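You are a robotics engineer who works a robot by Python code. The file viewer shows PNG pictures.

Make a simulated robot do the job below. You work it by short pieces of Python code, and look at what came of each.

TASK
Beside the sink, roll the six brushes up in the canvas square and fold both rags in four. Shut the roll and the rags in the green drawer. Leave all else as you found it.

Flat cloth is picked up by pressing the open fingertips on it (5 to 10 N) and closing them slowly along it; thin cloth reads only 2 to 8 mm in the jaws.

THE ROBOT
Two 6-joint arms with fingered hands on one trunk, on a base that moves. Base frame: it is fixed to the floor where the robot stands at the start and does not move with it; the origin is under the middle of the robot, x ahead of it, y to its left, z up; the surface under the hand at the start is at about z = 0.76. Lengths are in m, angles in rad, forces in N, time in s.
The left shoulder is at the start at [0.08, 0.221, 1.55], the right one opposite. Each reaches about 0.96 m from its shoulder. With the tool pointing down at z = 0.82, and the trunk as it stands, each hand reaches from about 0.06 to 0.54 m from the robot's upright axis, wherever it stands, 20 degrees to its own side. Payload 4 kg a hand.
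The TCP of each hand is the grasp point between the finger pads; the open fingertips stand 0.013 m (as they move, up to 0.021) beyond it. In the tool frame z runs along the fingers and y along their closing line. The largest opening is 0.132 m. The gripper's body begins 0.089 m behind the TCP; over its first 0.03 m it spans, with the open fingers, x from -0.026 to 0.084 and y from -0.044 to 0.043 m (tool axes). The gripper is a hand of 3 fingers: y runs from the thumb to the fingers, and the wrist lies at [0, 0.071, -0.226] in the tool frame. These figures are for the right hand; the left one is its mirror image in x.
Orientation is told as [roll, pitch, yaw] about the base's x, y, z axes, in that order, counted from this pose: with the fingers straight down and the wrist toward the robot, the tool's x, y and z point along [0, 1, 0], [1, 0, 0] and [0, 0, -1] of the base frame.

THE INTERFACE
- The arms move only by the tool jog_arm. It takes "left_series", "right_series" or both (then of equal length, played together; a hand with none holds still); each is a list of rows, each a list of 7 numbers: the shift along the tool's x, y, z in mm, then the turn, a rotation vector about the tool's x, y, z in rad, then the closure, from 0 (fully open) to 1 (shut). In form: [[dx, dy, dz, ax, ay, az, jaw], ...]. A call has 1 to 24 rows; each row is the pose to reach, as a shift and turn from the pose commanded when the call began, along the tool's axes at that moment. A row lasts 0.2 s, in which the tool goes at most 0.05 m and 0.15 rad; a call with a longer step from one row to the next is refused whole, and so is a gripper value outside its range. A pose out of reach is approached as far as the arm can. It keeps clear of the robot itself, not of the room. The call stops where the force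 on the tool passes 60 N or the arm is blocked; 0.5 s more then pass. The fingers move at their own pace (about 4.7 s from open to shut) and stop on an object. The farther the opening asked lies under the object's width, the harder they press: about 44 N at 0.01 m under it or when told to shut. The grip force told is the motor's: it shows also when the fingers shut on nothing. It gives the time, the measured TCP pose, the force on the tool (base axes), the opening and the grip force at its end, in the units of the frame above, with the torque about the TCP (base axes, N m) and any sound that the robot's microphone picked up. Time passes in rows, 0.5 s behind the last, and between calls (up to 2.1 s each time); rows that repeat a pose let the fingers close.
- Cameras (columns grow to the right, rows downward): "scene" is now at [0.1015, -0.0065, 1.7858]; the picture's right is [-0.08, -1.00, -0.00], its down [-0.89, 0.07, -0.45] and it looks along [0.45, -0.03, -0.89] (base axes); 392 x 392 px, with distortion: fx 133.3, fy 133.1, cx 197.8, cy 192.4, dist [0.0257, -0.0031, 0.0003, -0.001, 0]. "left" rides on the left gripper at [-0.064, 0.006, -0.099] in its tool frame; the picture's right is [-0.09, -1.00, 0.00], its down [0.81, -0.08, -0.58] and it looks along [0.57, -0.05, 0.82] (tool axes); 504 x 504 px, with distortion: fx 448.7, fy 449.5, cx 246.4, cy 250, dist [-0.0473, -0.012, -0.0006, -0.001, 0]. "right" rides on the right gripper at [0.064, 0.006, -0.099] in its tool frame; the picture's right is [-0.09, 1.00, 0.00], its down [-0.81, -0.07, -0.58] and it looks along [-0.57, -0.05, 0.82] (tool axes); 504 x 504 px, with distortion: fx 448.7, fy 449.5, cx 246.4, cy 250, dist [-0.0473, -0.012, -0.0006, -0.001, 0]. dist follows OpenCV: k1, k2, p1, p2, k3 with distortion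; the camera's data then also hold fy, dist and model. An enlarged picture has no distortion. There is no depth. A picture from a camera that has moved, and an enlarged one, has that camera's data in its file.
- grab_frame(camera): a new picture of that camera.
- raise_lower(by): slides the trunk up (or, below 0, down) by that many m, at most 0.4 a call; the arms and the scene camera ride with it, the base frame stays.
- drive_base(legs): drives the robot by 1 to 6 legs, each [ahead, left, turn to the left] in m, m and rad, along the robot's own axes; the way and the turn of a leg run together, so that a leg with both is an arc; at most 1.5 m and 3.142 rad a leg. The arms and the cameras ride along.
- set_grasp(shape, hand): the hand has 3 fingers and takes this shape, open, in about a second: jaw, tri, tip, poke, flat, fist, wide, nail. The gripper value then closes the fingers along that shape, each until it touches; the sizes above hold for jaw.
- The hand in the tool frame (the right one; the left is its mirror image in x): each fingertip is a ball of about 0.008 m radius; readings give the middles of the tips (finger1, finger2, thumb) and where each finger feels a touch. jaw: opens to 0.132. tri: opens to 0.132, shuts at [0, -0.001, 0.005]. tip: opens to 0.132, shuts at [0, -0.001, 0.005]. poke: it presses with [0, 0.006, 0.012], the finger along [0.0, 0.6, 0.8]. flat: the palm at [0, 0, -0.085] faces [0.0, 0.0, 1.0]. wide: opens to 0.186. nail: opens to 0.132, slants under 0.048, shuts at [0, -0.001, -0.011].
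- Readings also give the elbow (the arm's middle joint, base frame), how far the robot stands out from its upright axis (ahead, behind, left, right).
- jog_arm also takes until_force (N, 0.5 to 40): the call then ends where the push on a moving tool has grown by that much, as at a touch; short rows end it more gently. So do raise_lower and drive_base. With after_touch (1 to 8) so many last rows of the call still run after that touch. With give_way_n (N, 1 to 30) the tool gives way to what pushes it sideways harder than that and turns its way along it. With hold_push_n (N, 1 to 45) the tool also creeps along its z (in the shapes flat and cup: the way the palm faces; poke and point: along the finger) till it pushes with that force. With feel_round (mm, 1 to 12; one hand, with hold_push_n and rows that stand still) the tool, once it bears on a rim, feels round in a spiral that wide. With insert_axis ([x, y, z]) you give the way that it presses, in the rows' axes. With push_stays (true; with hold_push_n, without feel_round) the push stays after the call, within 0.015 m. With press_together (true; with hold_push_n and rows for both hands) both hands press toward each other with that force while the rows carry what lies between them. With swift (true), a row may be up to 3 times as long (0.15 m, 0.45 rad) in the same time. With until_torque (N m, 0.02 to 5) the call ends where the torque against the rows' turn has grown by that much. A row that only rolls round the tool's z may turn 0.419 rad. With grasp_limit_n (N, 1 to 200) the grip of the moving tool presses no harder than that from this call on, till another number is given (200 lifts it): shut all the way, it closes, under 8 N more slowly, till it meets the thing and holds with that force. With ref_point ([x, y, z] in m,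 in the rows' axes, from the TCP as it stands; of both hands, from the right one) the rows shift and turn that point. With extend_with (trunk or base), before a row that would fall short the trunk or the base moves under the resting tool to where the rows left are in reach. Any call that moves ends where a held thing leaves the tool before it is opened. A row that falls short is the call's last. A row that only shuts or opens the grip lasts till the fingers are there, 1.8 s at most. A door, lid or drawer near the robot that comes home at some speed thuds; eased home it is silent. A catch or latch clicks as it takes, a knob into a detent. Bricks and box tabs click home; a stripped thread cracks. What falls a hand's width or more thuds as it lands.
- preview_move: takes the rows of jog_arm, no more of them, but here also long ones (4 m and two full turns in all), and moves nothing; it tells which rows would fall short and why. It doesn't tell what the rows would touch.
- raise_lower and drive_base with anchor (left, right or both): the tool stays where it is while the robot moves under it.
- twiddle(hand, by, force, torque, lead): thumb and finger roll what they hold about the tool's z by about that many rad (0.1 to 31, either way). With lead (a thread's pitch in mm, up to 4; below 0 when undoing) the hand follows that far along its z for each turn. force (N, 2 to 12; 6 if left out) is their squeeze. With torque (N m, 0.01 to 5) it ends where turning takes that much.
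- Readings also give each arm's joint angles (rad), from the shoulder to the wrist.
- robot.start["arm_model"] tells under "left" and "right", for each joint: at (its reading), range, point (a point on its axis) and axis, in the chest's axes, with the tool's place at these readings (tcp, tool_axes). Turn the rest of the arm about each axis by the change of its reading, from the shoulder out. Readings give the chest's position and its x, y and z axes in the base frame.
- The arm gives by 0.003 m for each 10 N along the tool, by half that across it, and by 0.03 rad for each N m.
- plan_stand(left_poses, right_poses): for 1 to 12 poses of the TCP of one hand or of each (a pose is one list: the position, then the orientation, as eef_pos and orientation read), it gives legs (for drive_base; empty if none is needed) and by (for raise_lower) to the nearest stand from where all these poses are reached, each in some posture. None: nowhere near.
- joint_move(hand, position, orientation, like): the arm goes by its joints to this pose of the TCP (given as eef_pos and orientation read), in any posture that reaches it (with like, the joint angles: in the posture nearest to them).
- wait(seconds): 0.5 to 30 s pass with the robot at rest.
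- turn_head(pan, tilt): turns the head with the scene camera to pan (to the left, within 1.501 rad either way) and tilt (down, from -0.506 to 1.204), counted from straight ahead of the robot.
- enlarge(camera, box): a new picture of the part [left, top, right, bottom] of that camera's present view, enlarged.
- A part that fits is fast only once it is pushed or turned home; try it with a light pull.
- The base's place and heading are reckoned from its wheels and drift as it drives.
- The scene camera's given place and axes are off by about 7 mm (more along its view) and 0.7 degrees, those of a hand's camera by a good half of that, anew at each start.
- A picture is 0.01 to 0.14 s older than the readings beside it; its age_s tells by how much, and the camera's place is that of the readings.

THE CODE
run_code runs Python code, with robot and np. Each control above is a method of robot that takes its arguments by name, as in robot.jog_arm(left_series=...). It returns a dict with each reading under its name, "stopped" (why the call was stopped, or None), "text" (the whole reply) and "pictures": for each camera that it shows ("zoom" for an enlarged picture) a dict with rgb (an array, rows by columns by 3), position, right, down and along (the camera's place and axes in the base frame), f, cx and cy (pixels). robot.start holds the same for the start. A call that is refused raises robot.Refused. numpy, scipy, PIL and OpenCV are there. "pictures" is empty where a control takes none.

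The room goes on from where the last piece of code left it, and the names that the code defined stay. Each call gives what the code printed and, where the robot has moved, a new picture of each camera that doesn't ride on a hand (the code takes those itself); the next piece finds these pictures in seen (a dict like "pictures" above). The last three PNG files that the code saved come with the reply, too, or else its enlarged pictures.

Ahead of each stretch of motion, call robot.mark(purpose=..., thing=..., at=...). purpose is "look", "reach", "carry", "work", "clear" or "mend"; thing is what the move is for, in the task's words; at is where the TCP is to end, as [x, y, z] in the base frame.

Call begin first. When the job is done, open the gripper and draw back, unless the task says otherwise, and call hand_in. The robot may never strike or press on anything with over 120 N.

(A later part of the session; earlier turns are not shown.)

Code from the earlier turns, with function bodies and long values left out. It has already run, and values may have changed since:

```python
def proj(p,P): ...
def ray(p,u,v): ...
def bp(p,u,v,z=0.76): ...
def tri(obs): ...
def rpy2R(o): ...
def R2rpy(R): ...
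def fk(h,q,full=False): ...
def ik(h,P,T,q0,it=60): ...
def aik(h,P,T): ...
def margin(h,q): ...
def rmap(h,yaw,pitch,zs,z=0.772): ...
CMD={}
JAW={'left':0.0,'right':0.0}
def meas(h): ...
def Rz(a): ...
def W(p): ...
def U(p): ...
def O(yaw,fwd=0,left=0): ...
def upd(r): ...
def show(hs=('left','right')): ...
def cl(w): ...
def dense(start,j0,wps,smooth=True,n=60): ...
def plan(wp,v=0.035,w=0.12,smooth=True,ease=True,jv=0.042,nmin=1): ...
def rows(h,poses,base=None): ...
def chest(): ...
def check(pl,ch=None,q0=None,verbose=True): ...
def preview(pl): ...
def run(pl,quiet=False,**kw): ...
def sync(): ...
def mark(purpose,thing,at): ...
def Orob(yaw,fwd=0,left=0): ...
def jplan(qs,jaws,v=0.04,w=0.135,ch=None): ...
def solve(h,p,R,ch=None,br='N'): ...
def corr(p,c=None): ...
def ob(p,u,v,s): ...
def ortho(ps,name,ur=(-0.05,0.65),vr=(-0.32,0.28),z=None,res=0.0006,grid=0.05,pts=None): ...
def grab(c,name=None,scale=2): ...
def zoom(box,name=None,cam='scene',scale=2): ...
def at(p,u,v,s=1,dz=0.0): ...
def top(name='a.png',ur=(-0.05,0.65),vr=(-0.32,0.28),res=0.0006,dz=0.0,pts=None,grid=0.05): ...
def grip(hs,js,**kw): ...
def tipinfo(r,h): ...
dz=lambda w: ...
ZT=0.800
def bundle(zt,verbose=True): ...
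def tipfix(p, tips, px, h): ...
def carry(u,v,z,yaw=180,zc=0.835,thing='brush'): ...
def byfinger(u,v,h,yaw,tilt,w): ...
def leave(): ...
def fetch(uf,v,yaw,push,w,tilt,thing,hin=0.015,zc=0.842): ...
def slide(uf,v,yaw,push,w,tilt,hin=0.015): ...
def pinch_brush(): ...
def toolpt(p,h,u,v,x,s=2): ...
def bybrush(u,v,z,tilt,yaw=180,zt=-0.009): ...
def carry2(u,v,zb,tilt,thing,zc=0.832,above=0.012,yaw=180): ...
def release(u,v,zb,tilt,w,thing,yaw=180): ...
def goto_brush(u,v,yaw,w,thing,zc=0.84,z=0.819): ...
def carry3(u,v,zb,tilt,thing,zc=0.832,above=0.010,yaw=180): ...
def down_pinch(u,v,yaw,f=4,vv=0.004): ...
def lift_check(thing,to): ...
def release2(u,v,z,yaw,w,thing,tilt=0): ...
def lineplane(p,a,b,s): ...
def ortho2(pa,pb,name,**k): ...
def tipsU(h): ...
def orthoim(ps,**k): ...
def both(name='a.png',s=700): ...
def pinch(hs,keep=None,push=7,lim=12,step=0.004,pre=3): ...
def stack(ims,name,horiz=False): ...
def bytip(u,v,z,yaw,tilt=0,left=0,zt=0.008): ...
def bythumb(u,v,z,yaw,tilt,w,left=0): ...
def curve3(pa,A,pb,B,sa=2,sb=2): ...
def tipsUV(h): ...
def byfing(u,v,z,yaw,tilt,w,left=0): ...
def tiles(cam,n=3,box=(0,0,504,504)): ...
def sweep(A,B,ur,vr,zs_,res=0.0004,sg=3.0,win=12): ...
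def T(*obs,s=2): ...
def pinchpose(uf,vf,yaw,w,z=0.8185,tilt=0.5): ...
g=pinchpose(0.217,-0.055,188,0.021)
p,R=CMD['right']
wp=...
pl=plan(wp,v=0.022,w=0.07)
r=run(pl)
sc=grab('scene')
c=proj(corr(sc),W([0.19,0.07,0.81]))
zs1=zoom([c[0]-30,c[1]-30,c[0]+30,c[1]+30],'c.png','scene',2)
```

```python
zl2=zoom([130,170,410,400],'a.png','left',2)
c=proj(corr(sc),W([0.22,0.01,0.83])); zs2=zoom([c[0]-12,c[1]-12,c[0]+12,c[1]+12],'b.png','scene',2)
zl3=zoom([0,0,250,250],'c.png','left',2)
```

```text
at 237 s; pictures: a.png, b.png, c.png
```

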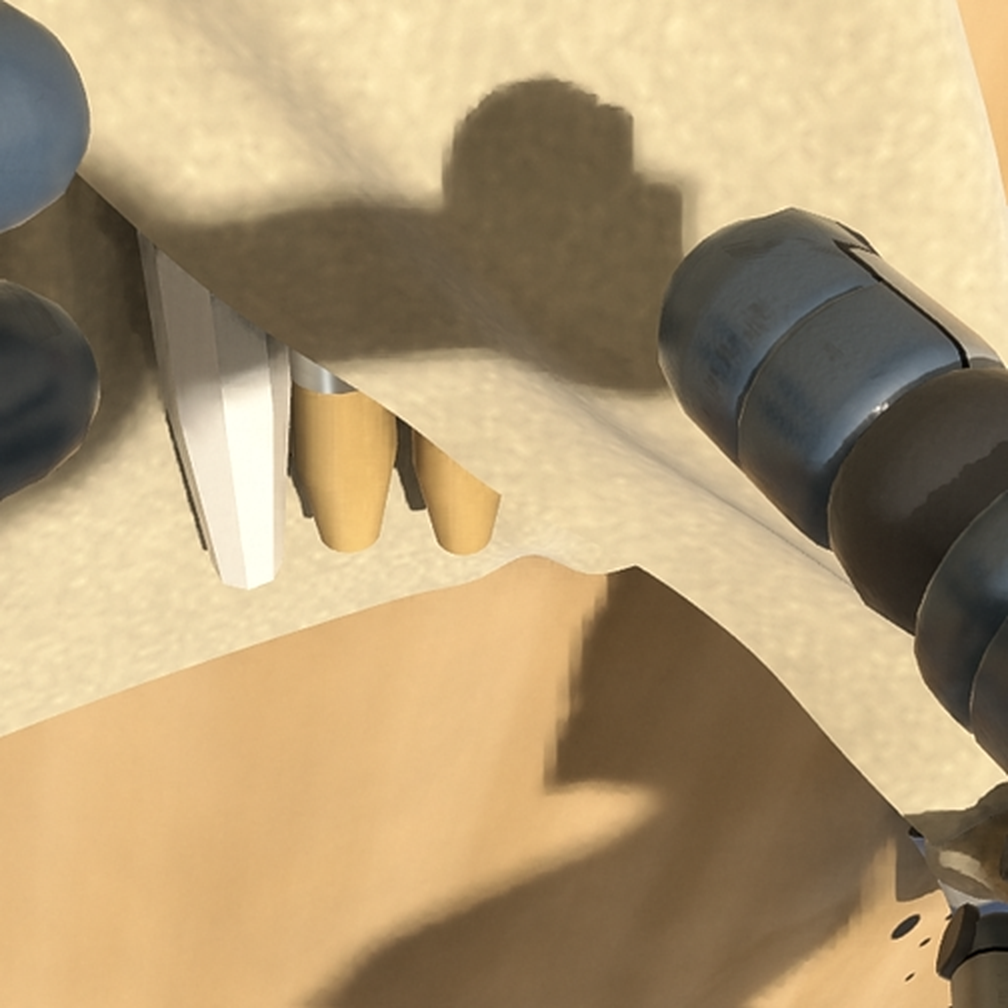

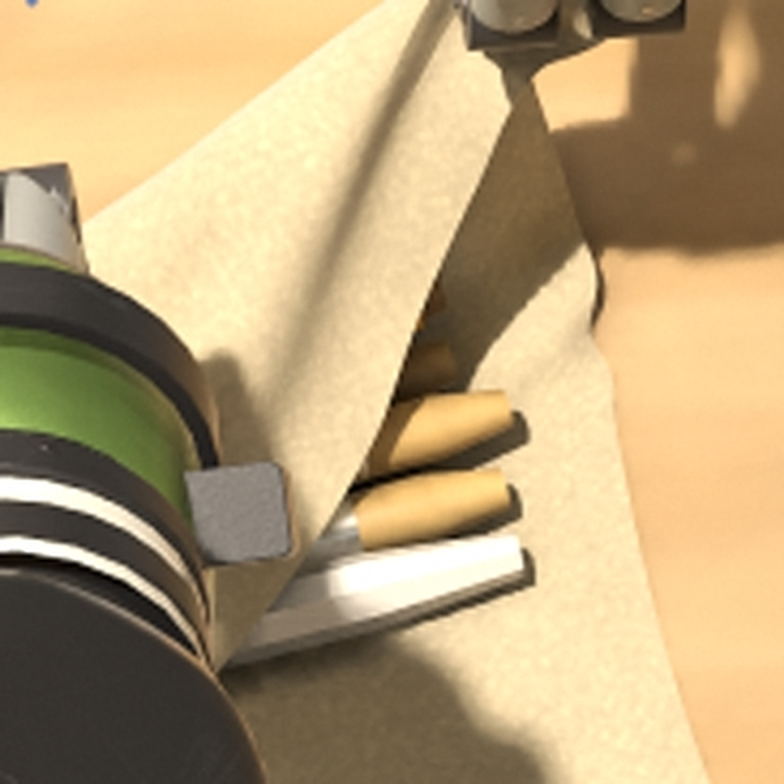

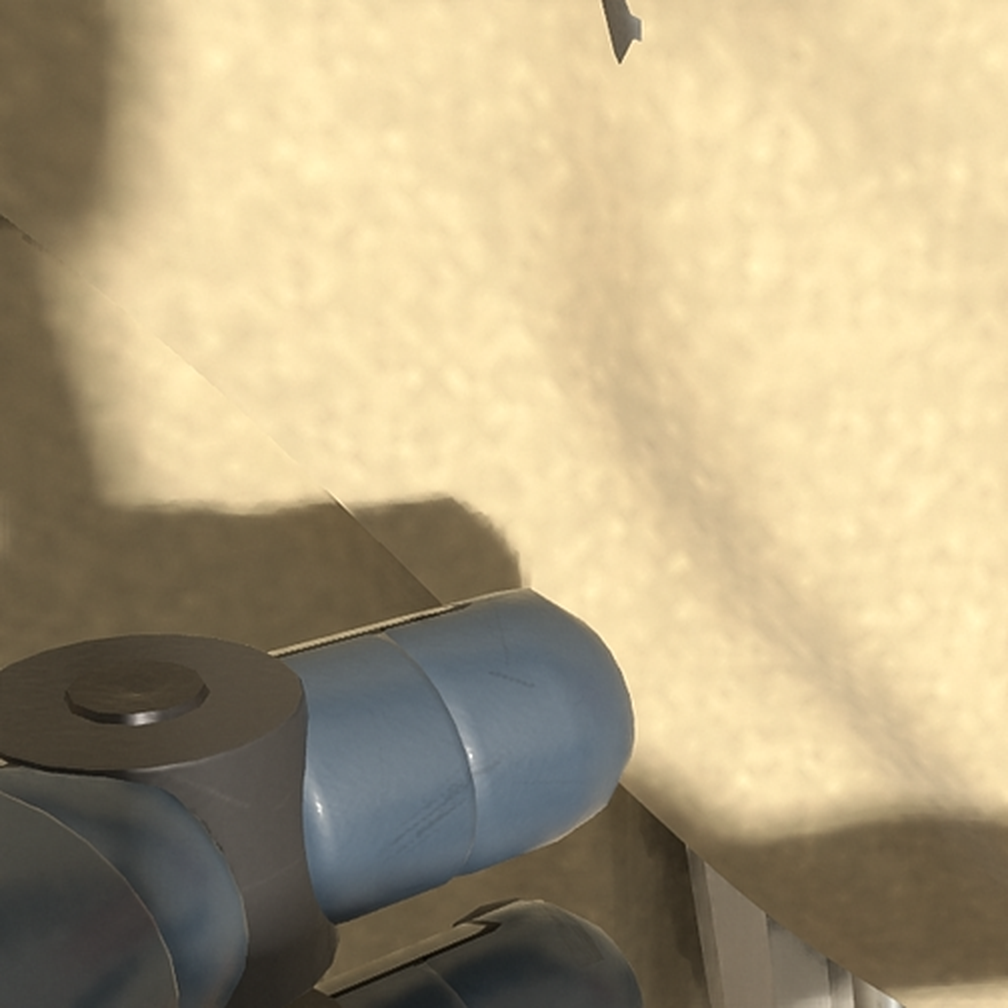

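```python
EL=[(78,175),(160,250),(270,335),(390,410),(500,495),(636,567),(740,640),(820,730),(905,818)]
ES=[(215,670),(300,565),(350,490),(395,390),(420,315),(470,200),(513,105),(490,55)]
curve3(zl2,EL,zs2,ES)
print('ends',T((zl2,248,580),(zs2,520,553)),T((zl2,352,543),(zs2,505,490)),T((zl2,465,545),(zs2,505,410)))
for z in (0.803,0.81,0.818): print(z,[np.round(at(zl3,x,y,2,z-ZT)[:2],3).tolist() for x,y in [(5,218),(330,492),(440,603),(622,785),(620,40)]])
print([np.round(at(zs1,x,y,2,0.001)[:2],3).tolist() for x,y in [(88,424),(110,685),(672,536),(612,340),(205,492),(275,322),(410,248)]])
```

```text
(78, 175) []
(160, 250) [([0.175, 0.039, 0.8202], [240.0, 639.0], np.float64(0.6))]
(270, 335) [([0.1876, 0.0279, 0.8221], [296.0, 571.0], np.float64(0.2))]
(390, 410) [([0.2028, 0.0168, 0.8245], [350.0, 490.0], np.float64(0.5))]
(500, 495) [([0.2141, 0.0089, 0.8337], [386.0, 411.0], np.float64(0.4))]
(636, 567) [([0.2299, 0.001, 0.8425], [421.0, 313.0], np.float64(0.2))]
(740, 640) [([0.2422, -0.0069, 0.8511], [457.0, 230.0], np.float64(0.4))]
(820, 730) [([0.2473, -0.0124, 0.863], [483.0, 172.0], np.float64(0.4))]
(905, 818) [([0.2542, -0.0188, 0.8741], [513.0, 105.0], np.float64(0.1))]
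ends (array([ 0.1925, -0.0147,  0.815 ]), [[-2.6, -0.3], [-0.0, -1.7]]) (array([ 0.2069, -0.0127,  0.8146]), [[-3.2, -0.2], [-0.2, -2.1]]) (array([ 0.2221, -0.0137,  0.8186]), [[-2.6, 0.0], [-0.3, -1.7]])
0.803 [[0.126, 0.087], [0.147, 0.068], [0.155, 0.058], [0.173, 0.038], [0.169, 0.102]]
0.81 [[0.126, 0.089], [0.146, 0.07], [0.154, 0.061], [0.17, 0.042], [0.167, 0.103]]
0.818 [[0.126, 0.091], [0.144, 0.073], [0.152, 0.064], [0.167, 0.047], [0.164, 0.104]]
[[0.193, 0.218], [0.061, 0.201], [0.113, -0.055], [0.219, -0.036], [0.152, 0.161], [0.242, 0.129], [0.28, 0.062]]
at 237 s; pictures: none, as the robot has not moved
```

```python
wp={'right':[bytip(0.235,-0.058,0.876,184,-14,3)+(1.0,),bytip(0.180,-0.080,0.869,184,-14,3)+(1.0,)],
    'left':[byfing(0.105,0.045,0.842,-176,28,0.045),byfing(0.078,0.025,0.828,-176,28,0.048)]}
pl=plan(wp,v=0.02,w=0.07); res=check(pl); preview(pl)
mark('mend','canvas square',pl['right'][-1][0])
r=run(pl); tipinfo(r,'right')
L,R_=both('b.png')
sc=grab('scene'); c=proj(corr(sc),W([0.17,0.04,0.81]))
zs1=zoom([c[0]-30,c[1]-30,c[0]+30,c[1]+30],'c.png','scene',2)
```

```text
right 7 rows; maxerr 0.0001 bad [] maxdq 0.07 minmargin 0.10 qend [-0.3   0.2   0.    1.94 -0.04 -1.68 -2.9 ] elbow zmin 0.96
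left 7 rows; maxerr 0.0002 bad [] maxdq 0.05 minmargin 0.37 qend [-0.86 -0.31  0.    2.17 -0.95 -1.13 -2.1 ] elbow zmin 0.95
min wrist dist 0.279
every row is in reach
left fingertips at the last pose, as now bent (base frame): [[0.402, -0.052, 0.829], [0.407, -0.075, 0.829], [0.455, -0.053, 0.858]]
right fingertips at the last pose, as now bent (base frame): [[0.513, -0.169, 0.872], [0.509, -0.146, 0.873], [0.523, -0.155, 0.873]]
left joints allow a turn about the tool's z of: [0.524, -1.222] | right joints allow a turn about the tool's z of: [0.873, 0.0]
right uvz [ 0.1825 -0.0811  0.8755] rpy [  -4.2  -13.8 -175.5] F [0.4, 0.3, -0.9] w 0.0038 g 11.6 q [-0.304, 0.195, 0.0, 1.944, -0.044, -1.677, -2.902]
left uvz [0.1038 0.0272 0.8472] rpy [   2.1   27.9 -175.6] F [0.0, 0.1, -0.2] w 0.0461 g 0.0 q [-0.869, -0.318, 0.0, 2.18, -0.956, -1.124, -2.101]
t 239.0 stopped None chest [0.0193, -0.1379, 1.3198]
right tips z-ZT [0.0717, 0.0741, 0.0731] tool [[0.012, 0.0062, 0.0046], [-0.0121, 0.0068, 0.004], [0.0005, -0.0062, 0.0009]] touch None meanF None
at 239 s; pictures: scene, b.png, c.png
```

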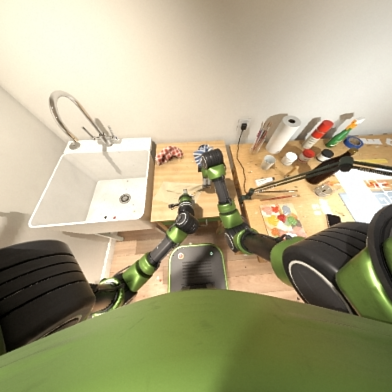

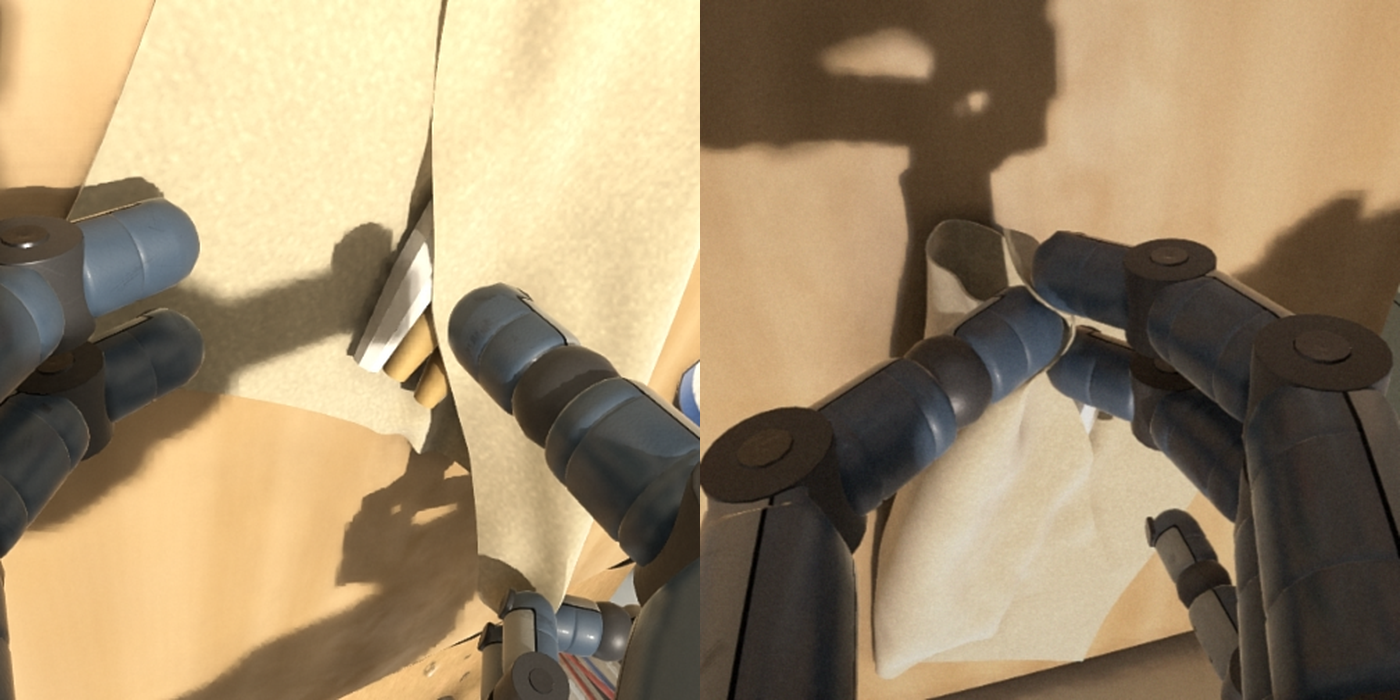

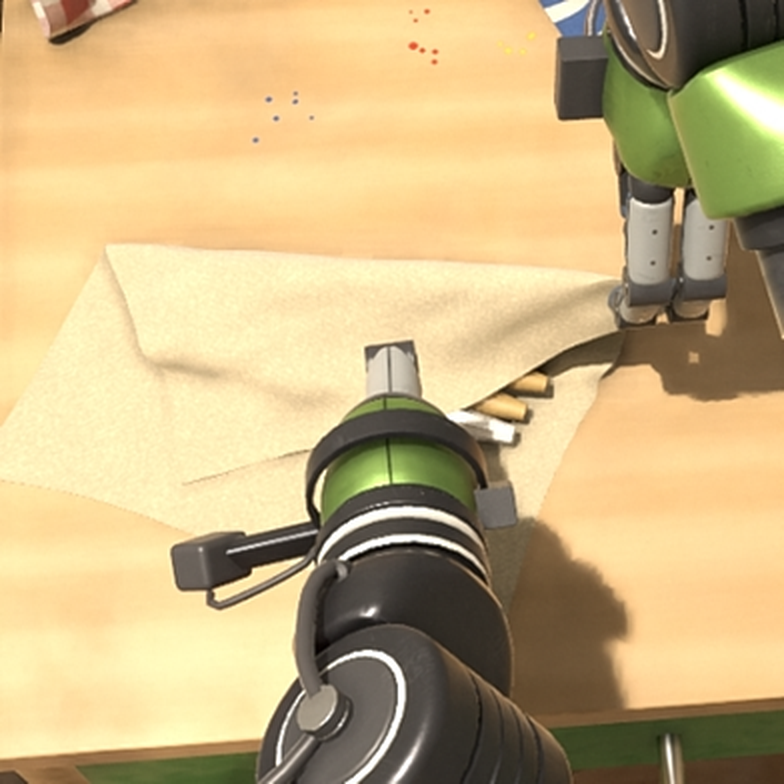

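```python
zs=top('a.png',ur=(-0.03,0.36),vr=(-0.14,0.26),res=0.0004)
ortho([L],'b.png',(-0.03,0.30),(-0.14,0.26),0.801,0.0004)
zl2=zoom([230,100,430,450],'c.png','left',2)
```

```text
at 239 s; pictures: a.png, b.png, c.png
```

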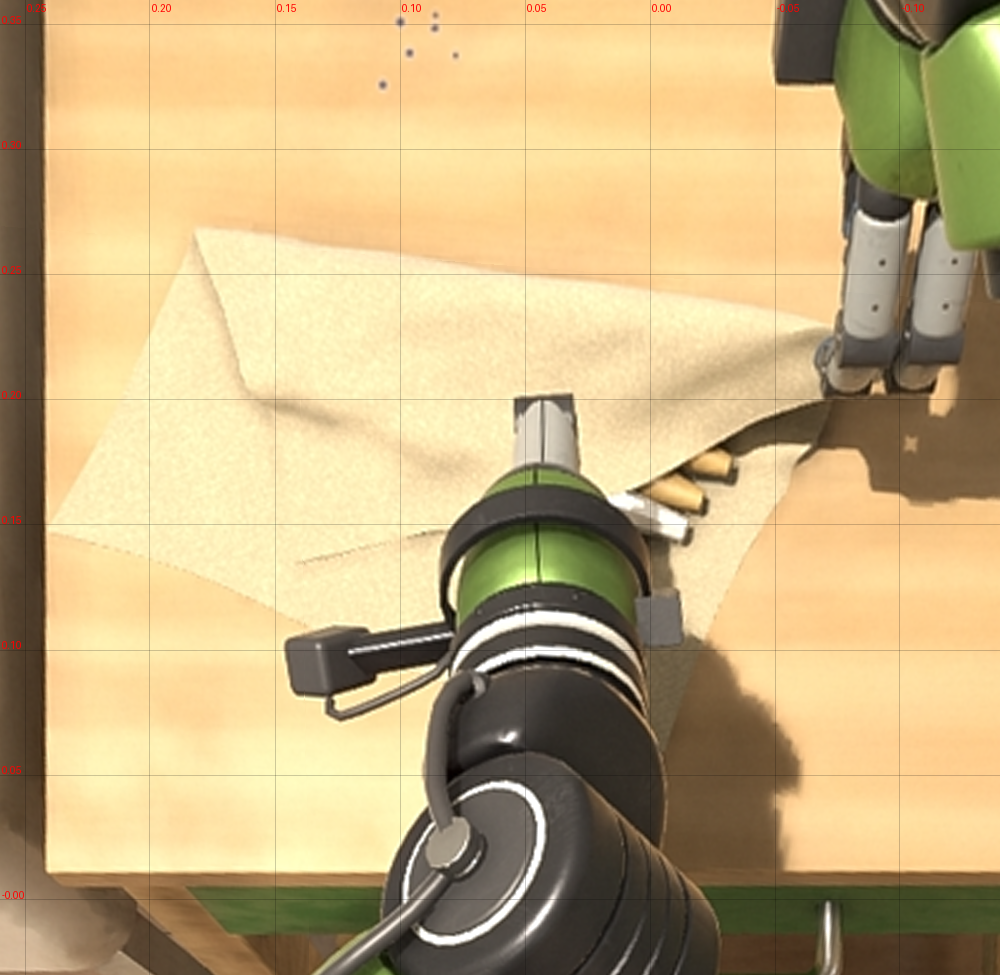

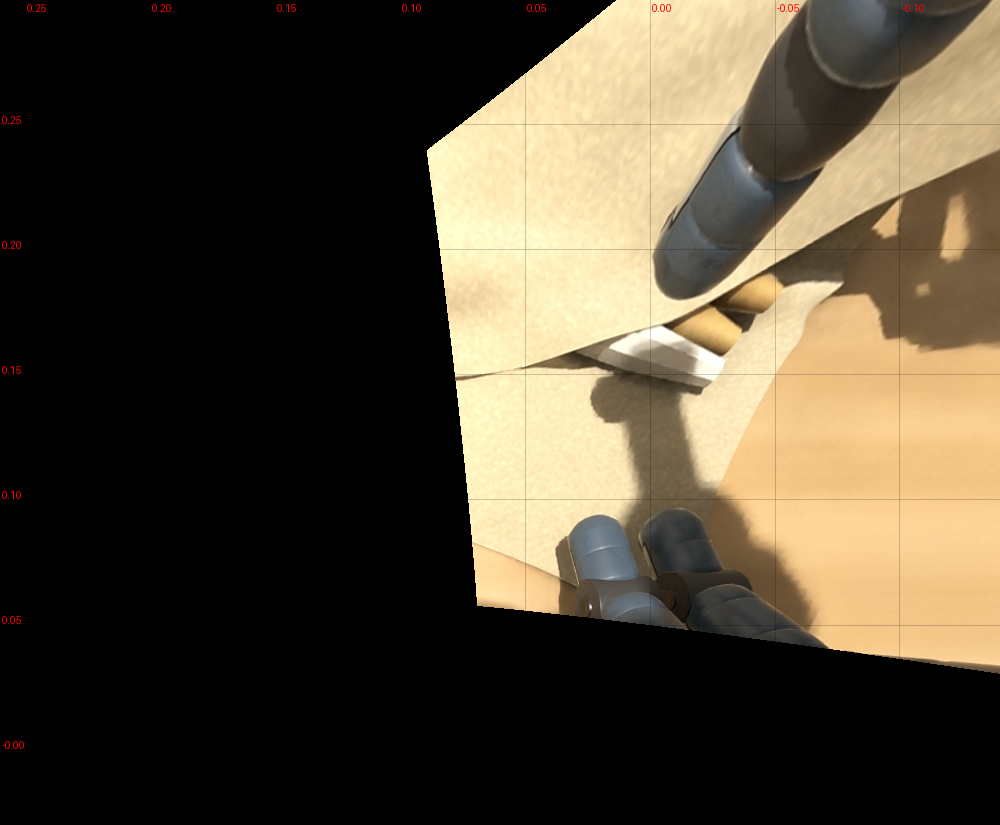

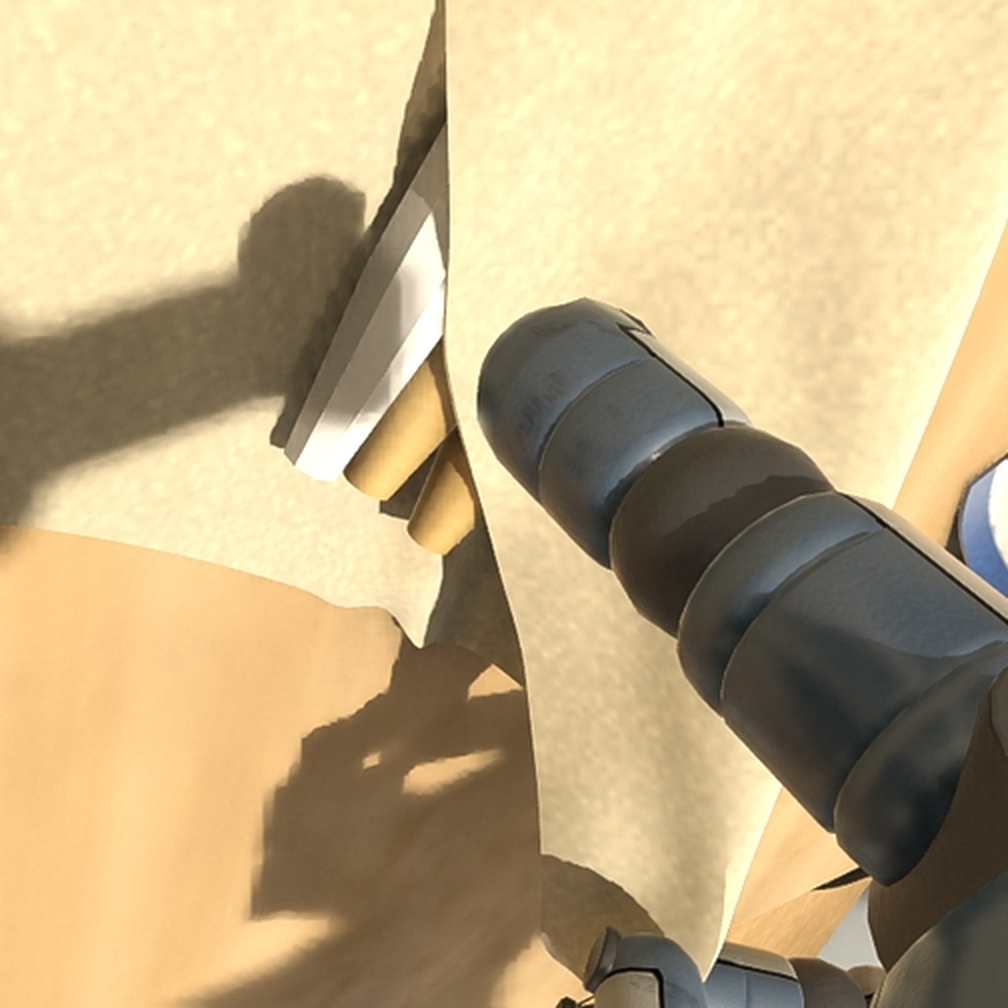

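```python
c=proj(corr(sc),W([0.17,-0.025,0.83])); zs2=zoom([c[0]-9,c[1]-9,c[0]+9,c[1]+9],'b.png','scene',2)
zr2=zoom([180,250,380,450],'a.png','right',2)
```

```text
at 239 s; pictures: b.png, a.png
```

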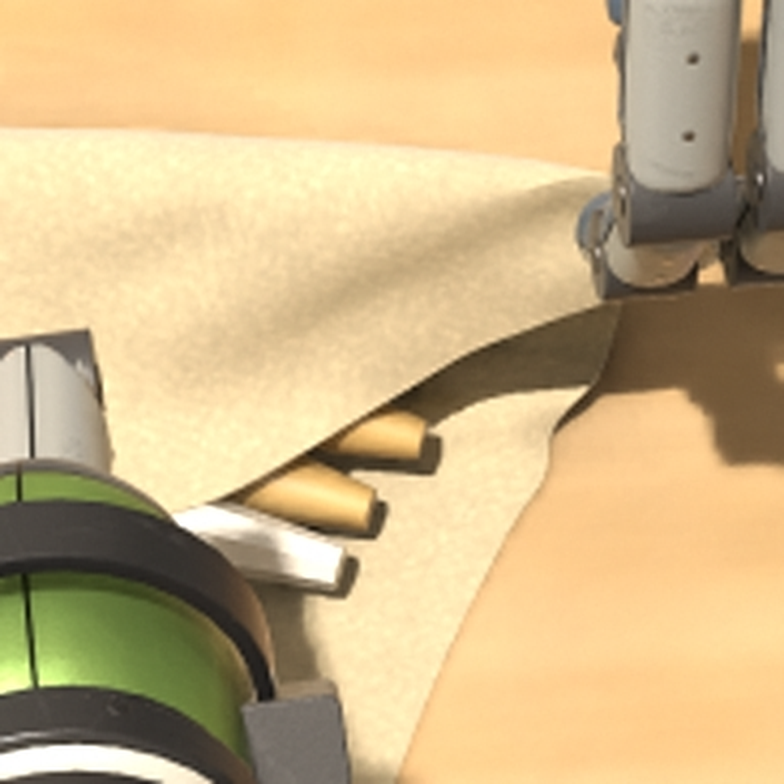

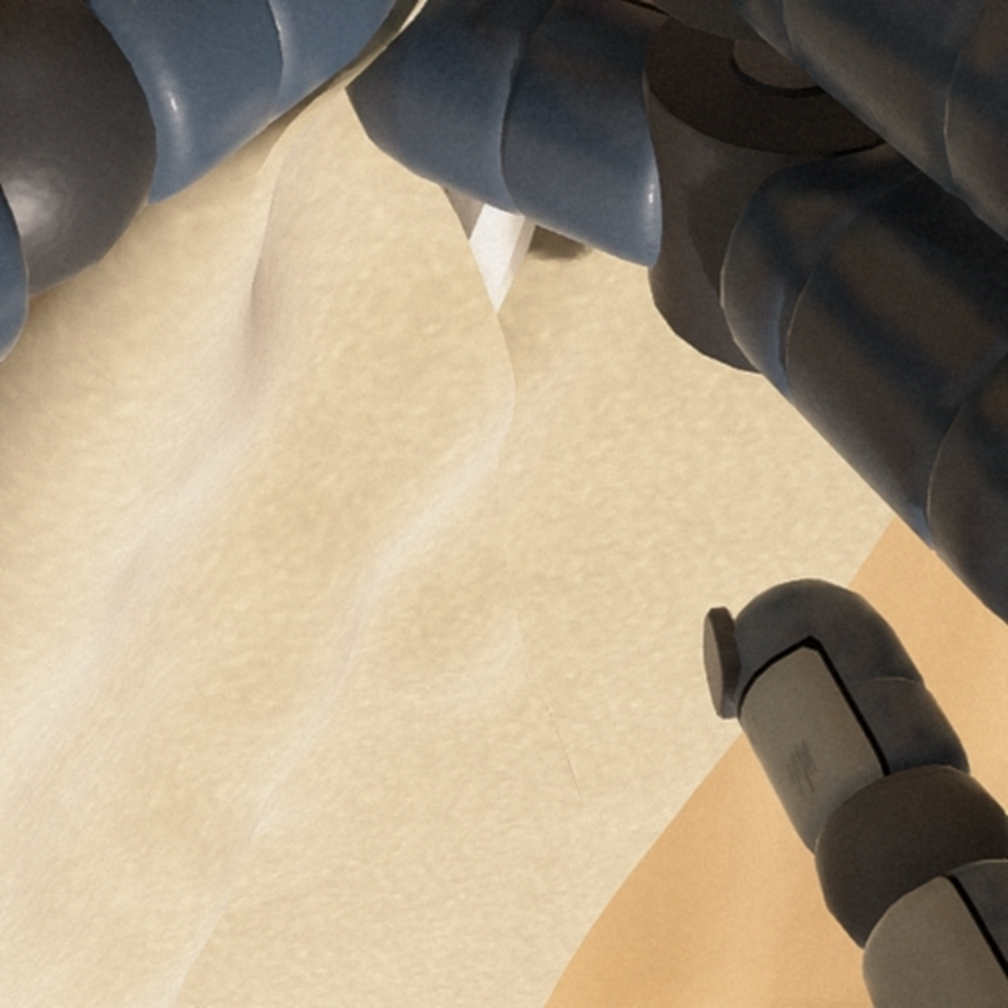

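```python
EL=[(447,200),(445,290),(447,360),(470,470),(500,570),(525,680),(538,800),(541,900)]
ES=[(170,516),(215,502),(270,473),(330,437),(400,395),(470,352),(540,325),(600,302)]
curve3(zl2,EL,zs2,ES)
print('L-R'); curve3(zl2,[(446,0),(446,60),(447,130),(447,200),(445,290)],zr2,[(440,185),(470,245),(498,312),(514,380),(505,450),(500,540),(525,640),(550,710),(582,800)])
print('ends',T((zl2,312,468),(zs2,343,570)),T((zl2,365,488),(zs2,372,510)),T((zl2,425,545),(zs2,424,437)))
```

```text
(447, 200) []
(445, 290) [([0.1525, 0.0151, 0.818], [179.0, 513.0], np.float64(0.1))]
(447, 360) [([0.1579, 0.0025, 0.8164], [245.0, 486.0], np.float64(0.0)), ([0.1678, -0.0058, 0.8057], [288.0, 462.0], np.float64(1.4)), ([0.1681, -0.006, 0.8055], [289.0, 462.0], np.float64(1.4))]
(470, 470) [([0.1526, -0.0036, 0.8326], [275.0, 470.0], np.float64(2.4)), ([0.1528, -0.0038, 0.8324], [276.0, 469.0], np.float64(2.4)), ([0.153, -0.004, 0.8322], [277.0, 469.0], np.float64(2.4))]
(500, 570) [([0.1431, -0.0027, 0.851], [271.0, 472.0], np.float64(1.9)), ([0.1433, -0.0029, 0.8508], [272.0, 472.0], np.float64(1.9)), ([0.1435, -0.0031, 0.8507], [273.0, 471.0], np.float64(1.9))]
(525, 680) [([0.1747, -0.0469, 0.8361], [502.0, 340.0], np.float64(0.1)), ([0.1749, -0.0472, 0.836], [503.0, 339.0], np.float64(0.1))]
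(538, 800) [([0.1749, -0.0633, 0.8469], [592.0, 305.0], np.float64(0.0))]
(541, 900) []
L-R
(446, 0) [([0.1485, 0.0496, 0.8087], [506.0, 442.0], np.float64(0.1))]
(446, 60) [([0.149, 0.0431, 0.8108], [509.0, 420.0], np.float64(0.2))]
(447, 130) [([0.1497, 0.0353, 0.8135], [512.0, 393.0], np.float64(0.2))]
(447, 200) [([0.1509, 0.0268, 0.8155], [509.0, 357.0], np.float64(0.1))]
(445, 290) [([0.1539, 0.014, 0.8165], [487.0, 287.0], np.float64(0.1))]
ends (array([ 0.1406, -0.0146,  0.8142]), [[-1.2, 0.2], [-0.3, -0.8]]) (array([ 0.1523, -0.021 ,  0.8136]), [[0.6, -0.1], [0.2, 0.5]]) (array([ 0.1645, -0.0319,  0.8174]), [[1.9, -0.4], [0.8, 1.5]])
at 239 s; pictures: none, as the robot has not moved
```

```python
wp={'left':[byfing(0.10,0.085,0.826,-176,27,0.04),byfing(0.121,0.119,0.817,-176,25,0.036)]}
pl=plan(wp,v=0.03,w=0.07); check(pl)
mark('mend','canvas square',pl['left'][-1][0])
r=run(pl)
p,R=CMD['left']
pl={'left':[(p+np.array([0,0,-0.002*i]),R,JAW['left']) for i in range(1,7)]}
r=run(pl,until_force=3); tipinfo(r,'left'); print([np.round(t,4) for t in tipsU('left')])
L=grab('left','a.png',2); R_=grab('right')
zr2=zoom([200,340,364,504],'b.png','right',2)
```

```text
left 5 rows; maxerr 0.0000 bad [] maxdq 0.11 minmargin 0.34 qend [-0.45 -0.37  0.    2.2  -0.62 -0.85 -2.44] elbow zmin 0.95
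left joints allow a turn about the tool's z of: [0.175, -1.571]
left uvz [0.1421 0.121  0.8321] rpy [   2.    24.8 -175.4] F [0.3, 0.3, 0.5] w 0.0349 g 0.0 q [-0.449, -0.38, 0.0, 2.208, -0.621, -0.852, -2.436]
t 240.5 stopped None chest [0.0195, -0.1377, 1.3198]
left joints allow a turn about the tool's z of: [0.349, -1.745] | stopped in row 6 (left hand): the force on the tool changed by as much as was asked; the commanded pose now lies on the row's line, as far along as the tool got
left uvz [0.1426 0.1208 0.8249] rpy [   1.9   24.8 -175.4] F [-0.2, -0.2, 2.4] w 0.0358 g 0.1 q [-0.45, -0.38, 0.0, 2.187, -0.635, -0.834, -2.417]
t 242.2 stopped stopped in row 6 (left hand): the force on the tool changed by as much as was asked; the commanded pose now lies on the row's line, as far along as the tool got chest [0.0194, -0.1377, 1.3198]
left tips z-ZT [0.0095, 0.0105, 0.0323] tool [[-0.0113, 0.0254, 0.0048], [0.0119, 0.0254, 0.0045], [0.0001, -0.027, 0.0043]] touch None meanF None
[array([0.1209, 0.1302, 0.8095]), array([0.1223, 0.1071, 0.8105]), array([0.1689, 0.1227, 0.8323])]
at 242 s; pictures: scene, a.png, b.png
```

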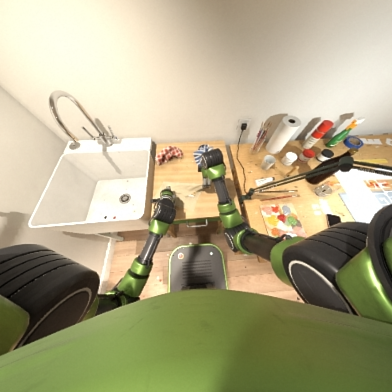

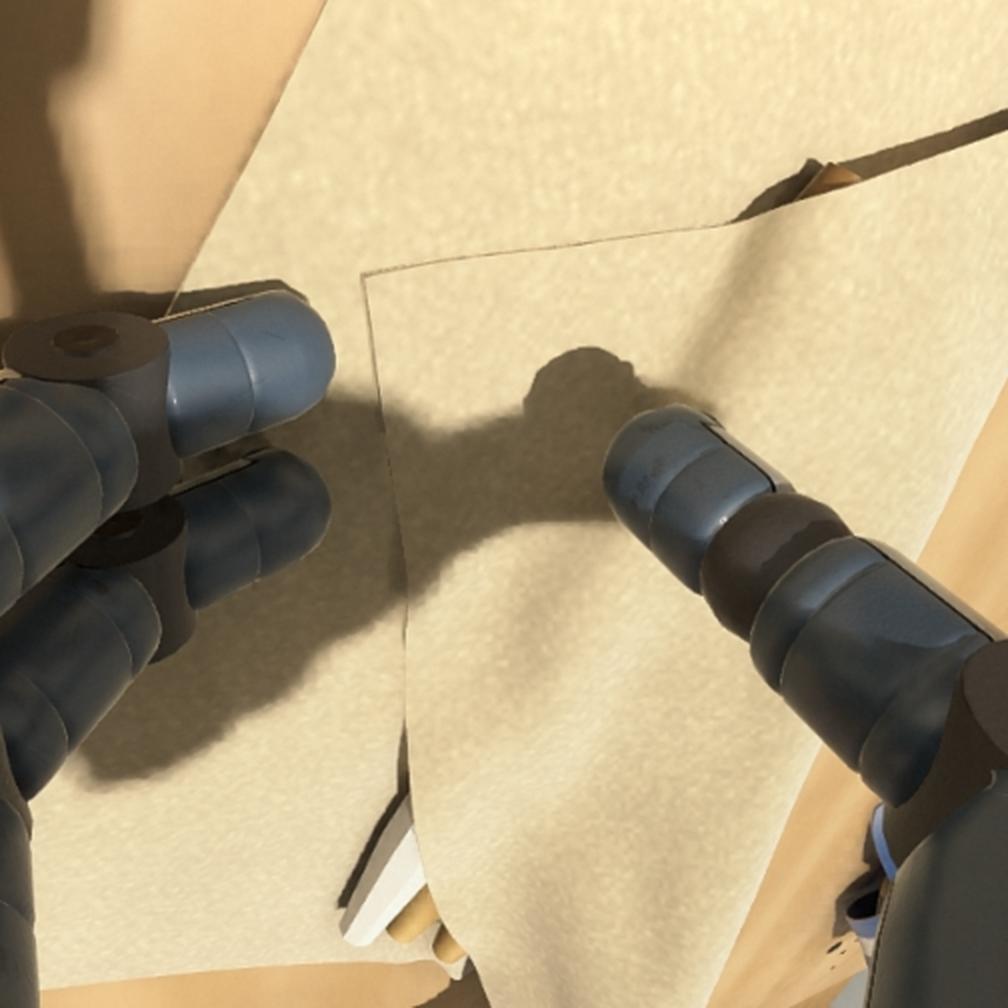

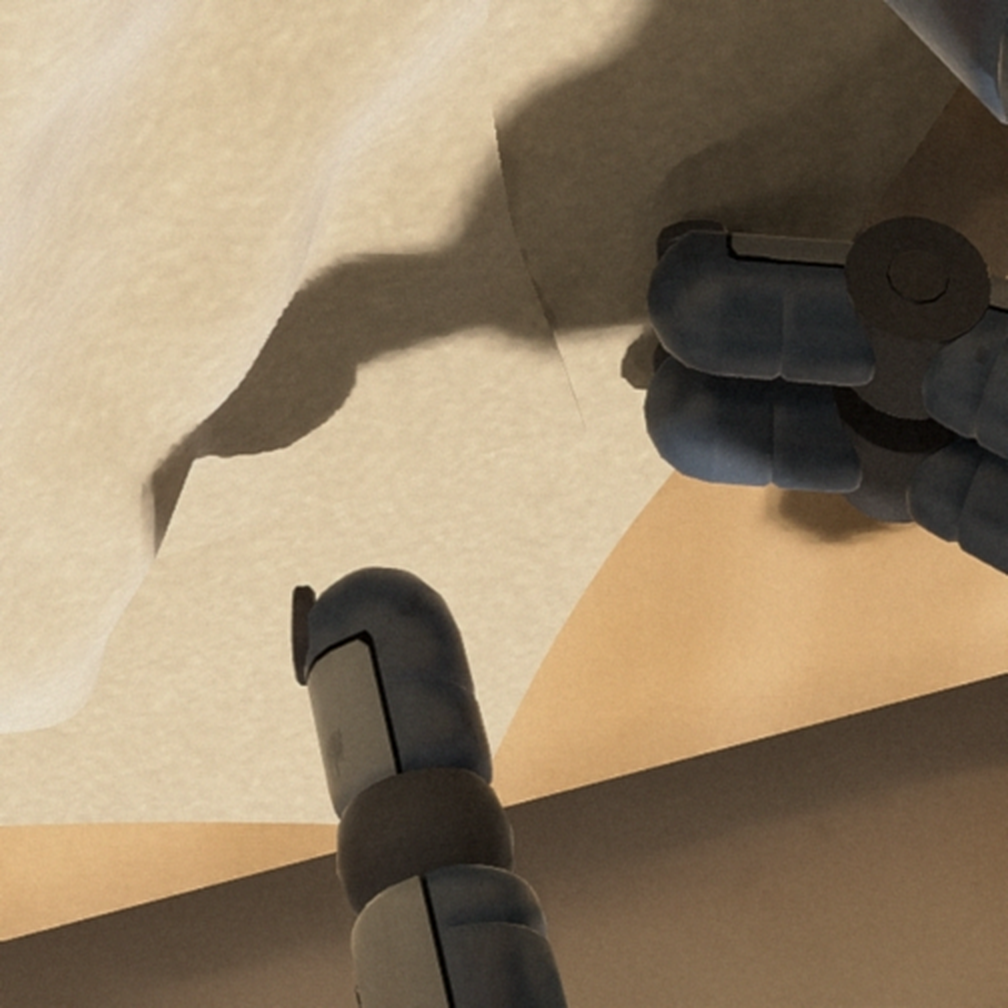

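```python
p,R=CMD['left']; fm=p+R@np.array([0,0.0254,0.0047]); print(np.round(U(fm),4))
z0=U(fm)[2]
wp={'left':[byfing(0.128,0.1195,0.8096,-176,25,0.036,2),byfing(0.158,0.1195,0.8096,-176,25,0.036,2)]}
pl=plan(wp,v=0.005,w=0.03); check(pl)
r=run(pl); tipinfo(r,'left'); print([np.round(t,4) for t in tipsU('left')])
L=grab('left','a.png',2); R_=grab('right')
zr2=zoom([170,340,334,504],'b.png','right',2)
```

```text
[0.1216 0.119  0.8099]
left 9 rows; maxerr 0.0001 bad [] maxdq 0.02 minmargin 0.39 qend [-0.41 -0.27  0.    2.1  -0.61 -0.84 -2.49] elbow zmin 0.95
left joints allow a turn about the tool's z of: [0.175, -1.745]
left uvz [0.1793 0.1213 0.8251] rpy [  -0.2   24.9 -176.3] F [0.4, -0.1, 1.8] w 0.0355 g 0.1 q [-0.408, -0.281, 0.0, 2.112, -0.599, -0.84, -2.501]
t 244.4 stopped None chest [0.0194, -0.1379, 1.3198]
left tips z-ZT [0.0094, 0.0103, 0.0326] tool [[-0.012, 0.0266, 0.005], [0.0119, 0.0254, 0.0045], [0.0001, -0.027, 0.0043]] touch None meanF None
[array([0.1565, 0.1318, 0.8094]), array([0.159 , 0.1081, 0.8103]), array([0.2055, 0.1229, 0.8326])]
at 244 s; pictures: scene, a.png, b.png
```

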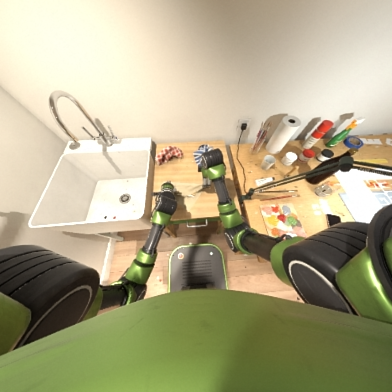

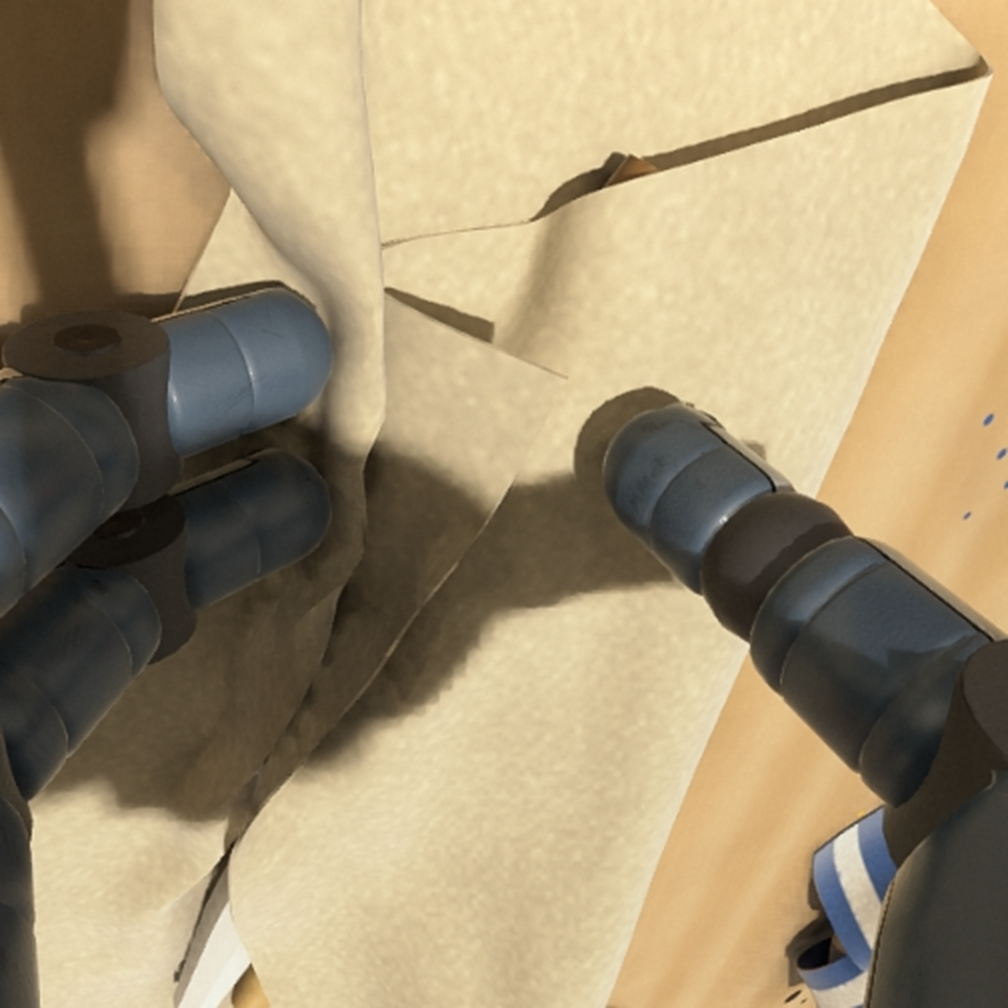

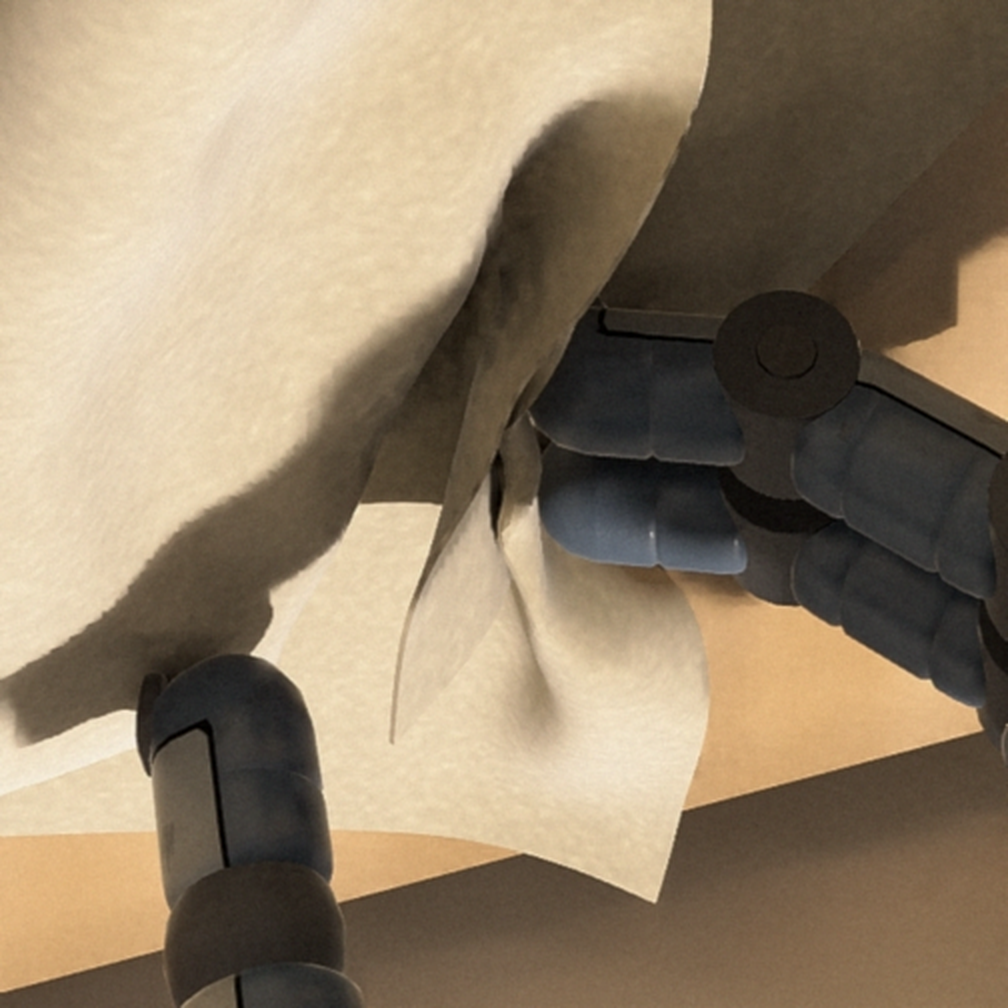

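```python
print('top corner',T((L,567,378),(zr2,392,742)))
print('top free edge'); curve3(L,[(540,430),(510,490),(470,550),(420,610),(370,685),(310,760),(260,815),(230,870)],zr2,[(392,742),(398,660),(412,600),(435,550),(450,480),(465,400),(478,290),(500,215),(515,170),(560,115)])
print('top free edge b'); curve3(L,[(470,550),(420,610),(370,685),(310,760),(260,815),(230,870)],zr2,[(392,742),(450,670),(495,590),(497,470),(520,410),(580,315),(640,220),(690,120),(710,50)])
print('side'); curve3(L,[(500,347),(440,315),(390,292)],zr2,[(392,742),(450,670),(495,600),(497,470)])
print('ridge'); curve3(L,[(372,150),(382,260),(385,380),(368,470),(362,550)],zr2,[(555,720),(530,640),(503,540),(503,450),(520,415)])
zl2=zoom([130,110,330,310],'a.png','left',2)
sc=grab('scene'); c=proj(corr(sc),W([0.17,0.11,0.81]))
zs1=zoom([c[0]-25,c[1]-25,c[0]+25,c[1]+25],'c.png','scene',2)
zr3=zoom([215,375,305,465],'b.png','right',2)
```

```text
top corner (array([0.1863, 0.137 , 0.8318]), [[1.0, -0.1], [0.8, -0.9]])
top free edge
(540, 430) [([0.1852, 0.129, 0.8298], [396.0, 685.0], np.float64(0.2))]
(510, 490) [([0.1835, 0.1195, 0.8285], [406.0, 625.0], np.float64(0.1))]
(470, 550) [([0.18, 0.1095, 0.8272], [432.0, 557.0], np.float64(0.1))]
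(420, 610) [([0.176, 0.0963, 0.8231], [457.0, 445.0], np.float64(0.2))]
(370, 685) [([0.1719, 0.0775, 0.8179], [478.0, 288.0], np.float64(0.1))]
(310, 760) [([0.164, 0.059, 0.8148], [545.0, 134.0], np.float64(0.2))]
(260, 815) []
(230, 870) []
top free edge b
(470, 550) [([0.1766, 0.1142, 0.8329], [477.0, 622.0], np.float64(0.2))]
(420, 610) [([0.1731, 0.1015, 0.8286], [496.0, 512.0], np.float64(0.0))]
(370, 685) [([0.1684, 0.0858, 0.8256], [531.0, 392.0], np.float64(0.2))]
(310, 760) [([0.1607, 0.071, 0.8244], [602.0, 280.0], np.float64(0.3))]
(260, 815) [([0.1538, 0.0582, 0.8224], [666.0, 168.0], np.float64(0.3))]
(230, 870) [([0.1493, 0.0436, 0.8209], [710.0, 50.0], np.float64(0.0))]
side
(500, 347) [([0.1797, 0.1385, 0.8259], [440.0, 682.0], np.float64(0.1))]
(440, 315) [([0.1742, 0.1402, 0.8201], [475.0, 631.0], np.float64(0.0))]
(390, 292) [([0.1702, 0.1406, 0.8136], [495.0, 573.0], np.float64(0.0))]
ridge
(372, 150) [([0.1662, 0.1573, 0.8137], [529.0, 638.0], np.float64(0.0))]
(382, 260) [([0.1677, 0.1456, 0.8163], [522.0, 611.0], np.float64(0.0))]
(385, 380) [([0.1696, 0.1301, 0.8165], [504.0, 546.0], np.float64(0.1)), ([0.1696, 0.13, 0.8164], [504.0, 545.0], np.float64(0.1))]
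(368, 470) [([0.1692, 0.1158, 0.8149], [503.0, 464.0], np.float64(0.0))]
(362, 550) [([0.1684, 0.1044, 0.8176], [515.0, 426.0], np.float64(0.0))]
at 244 s; pictures: a.png, c.png, b.png
```

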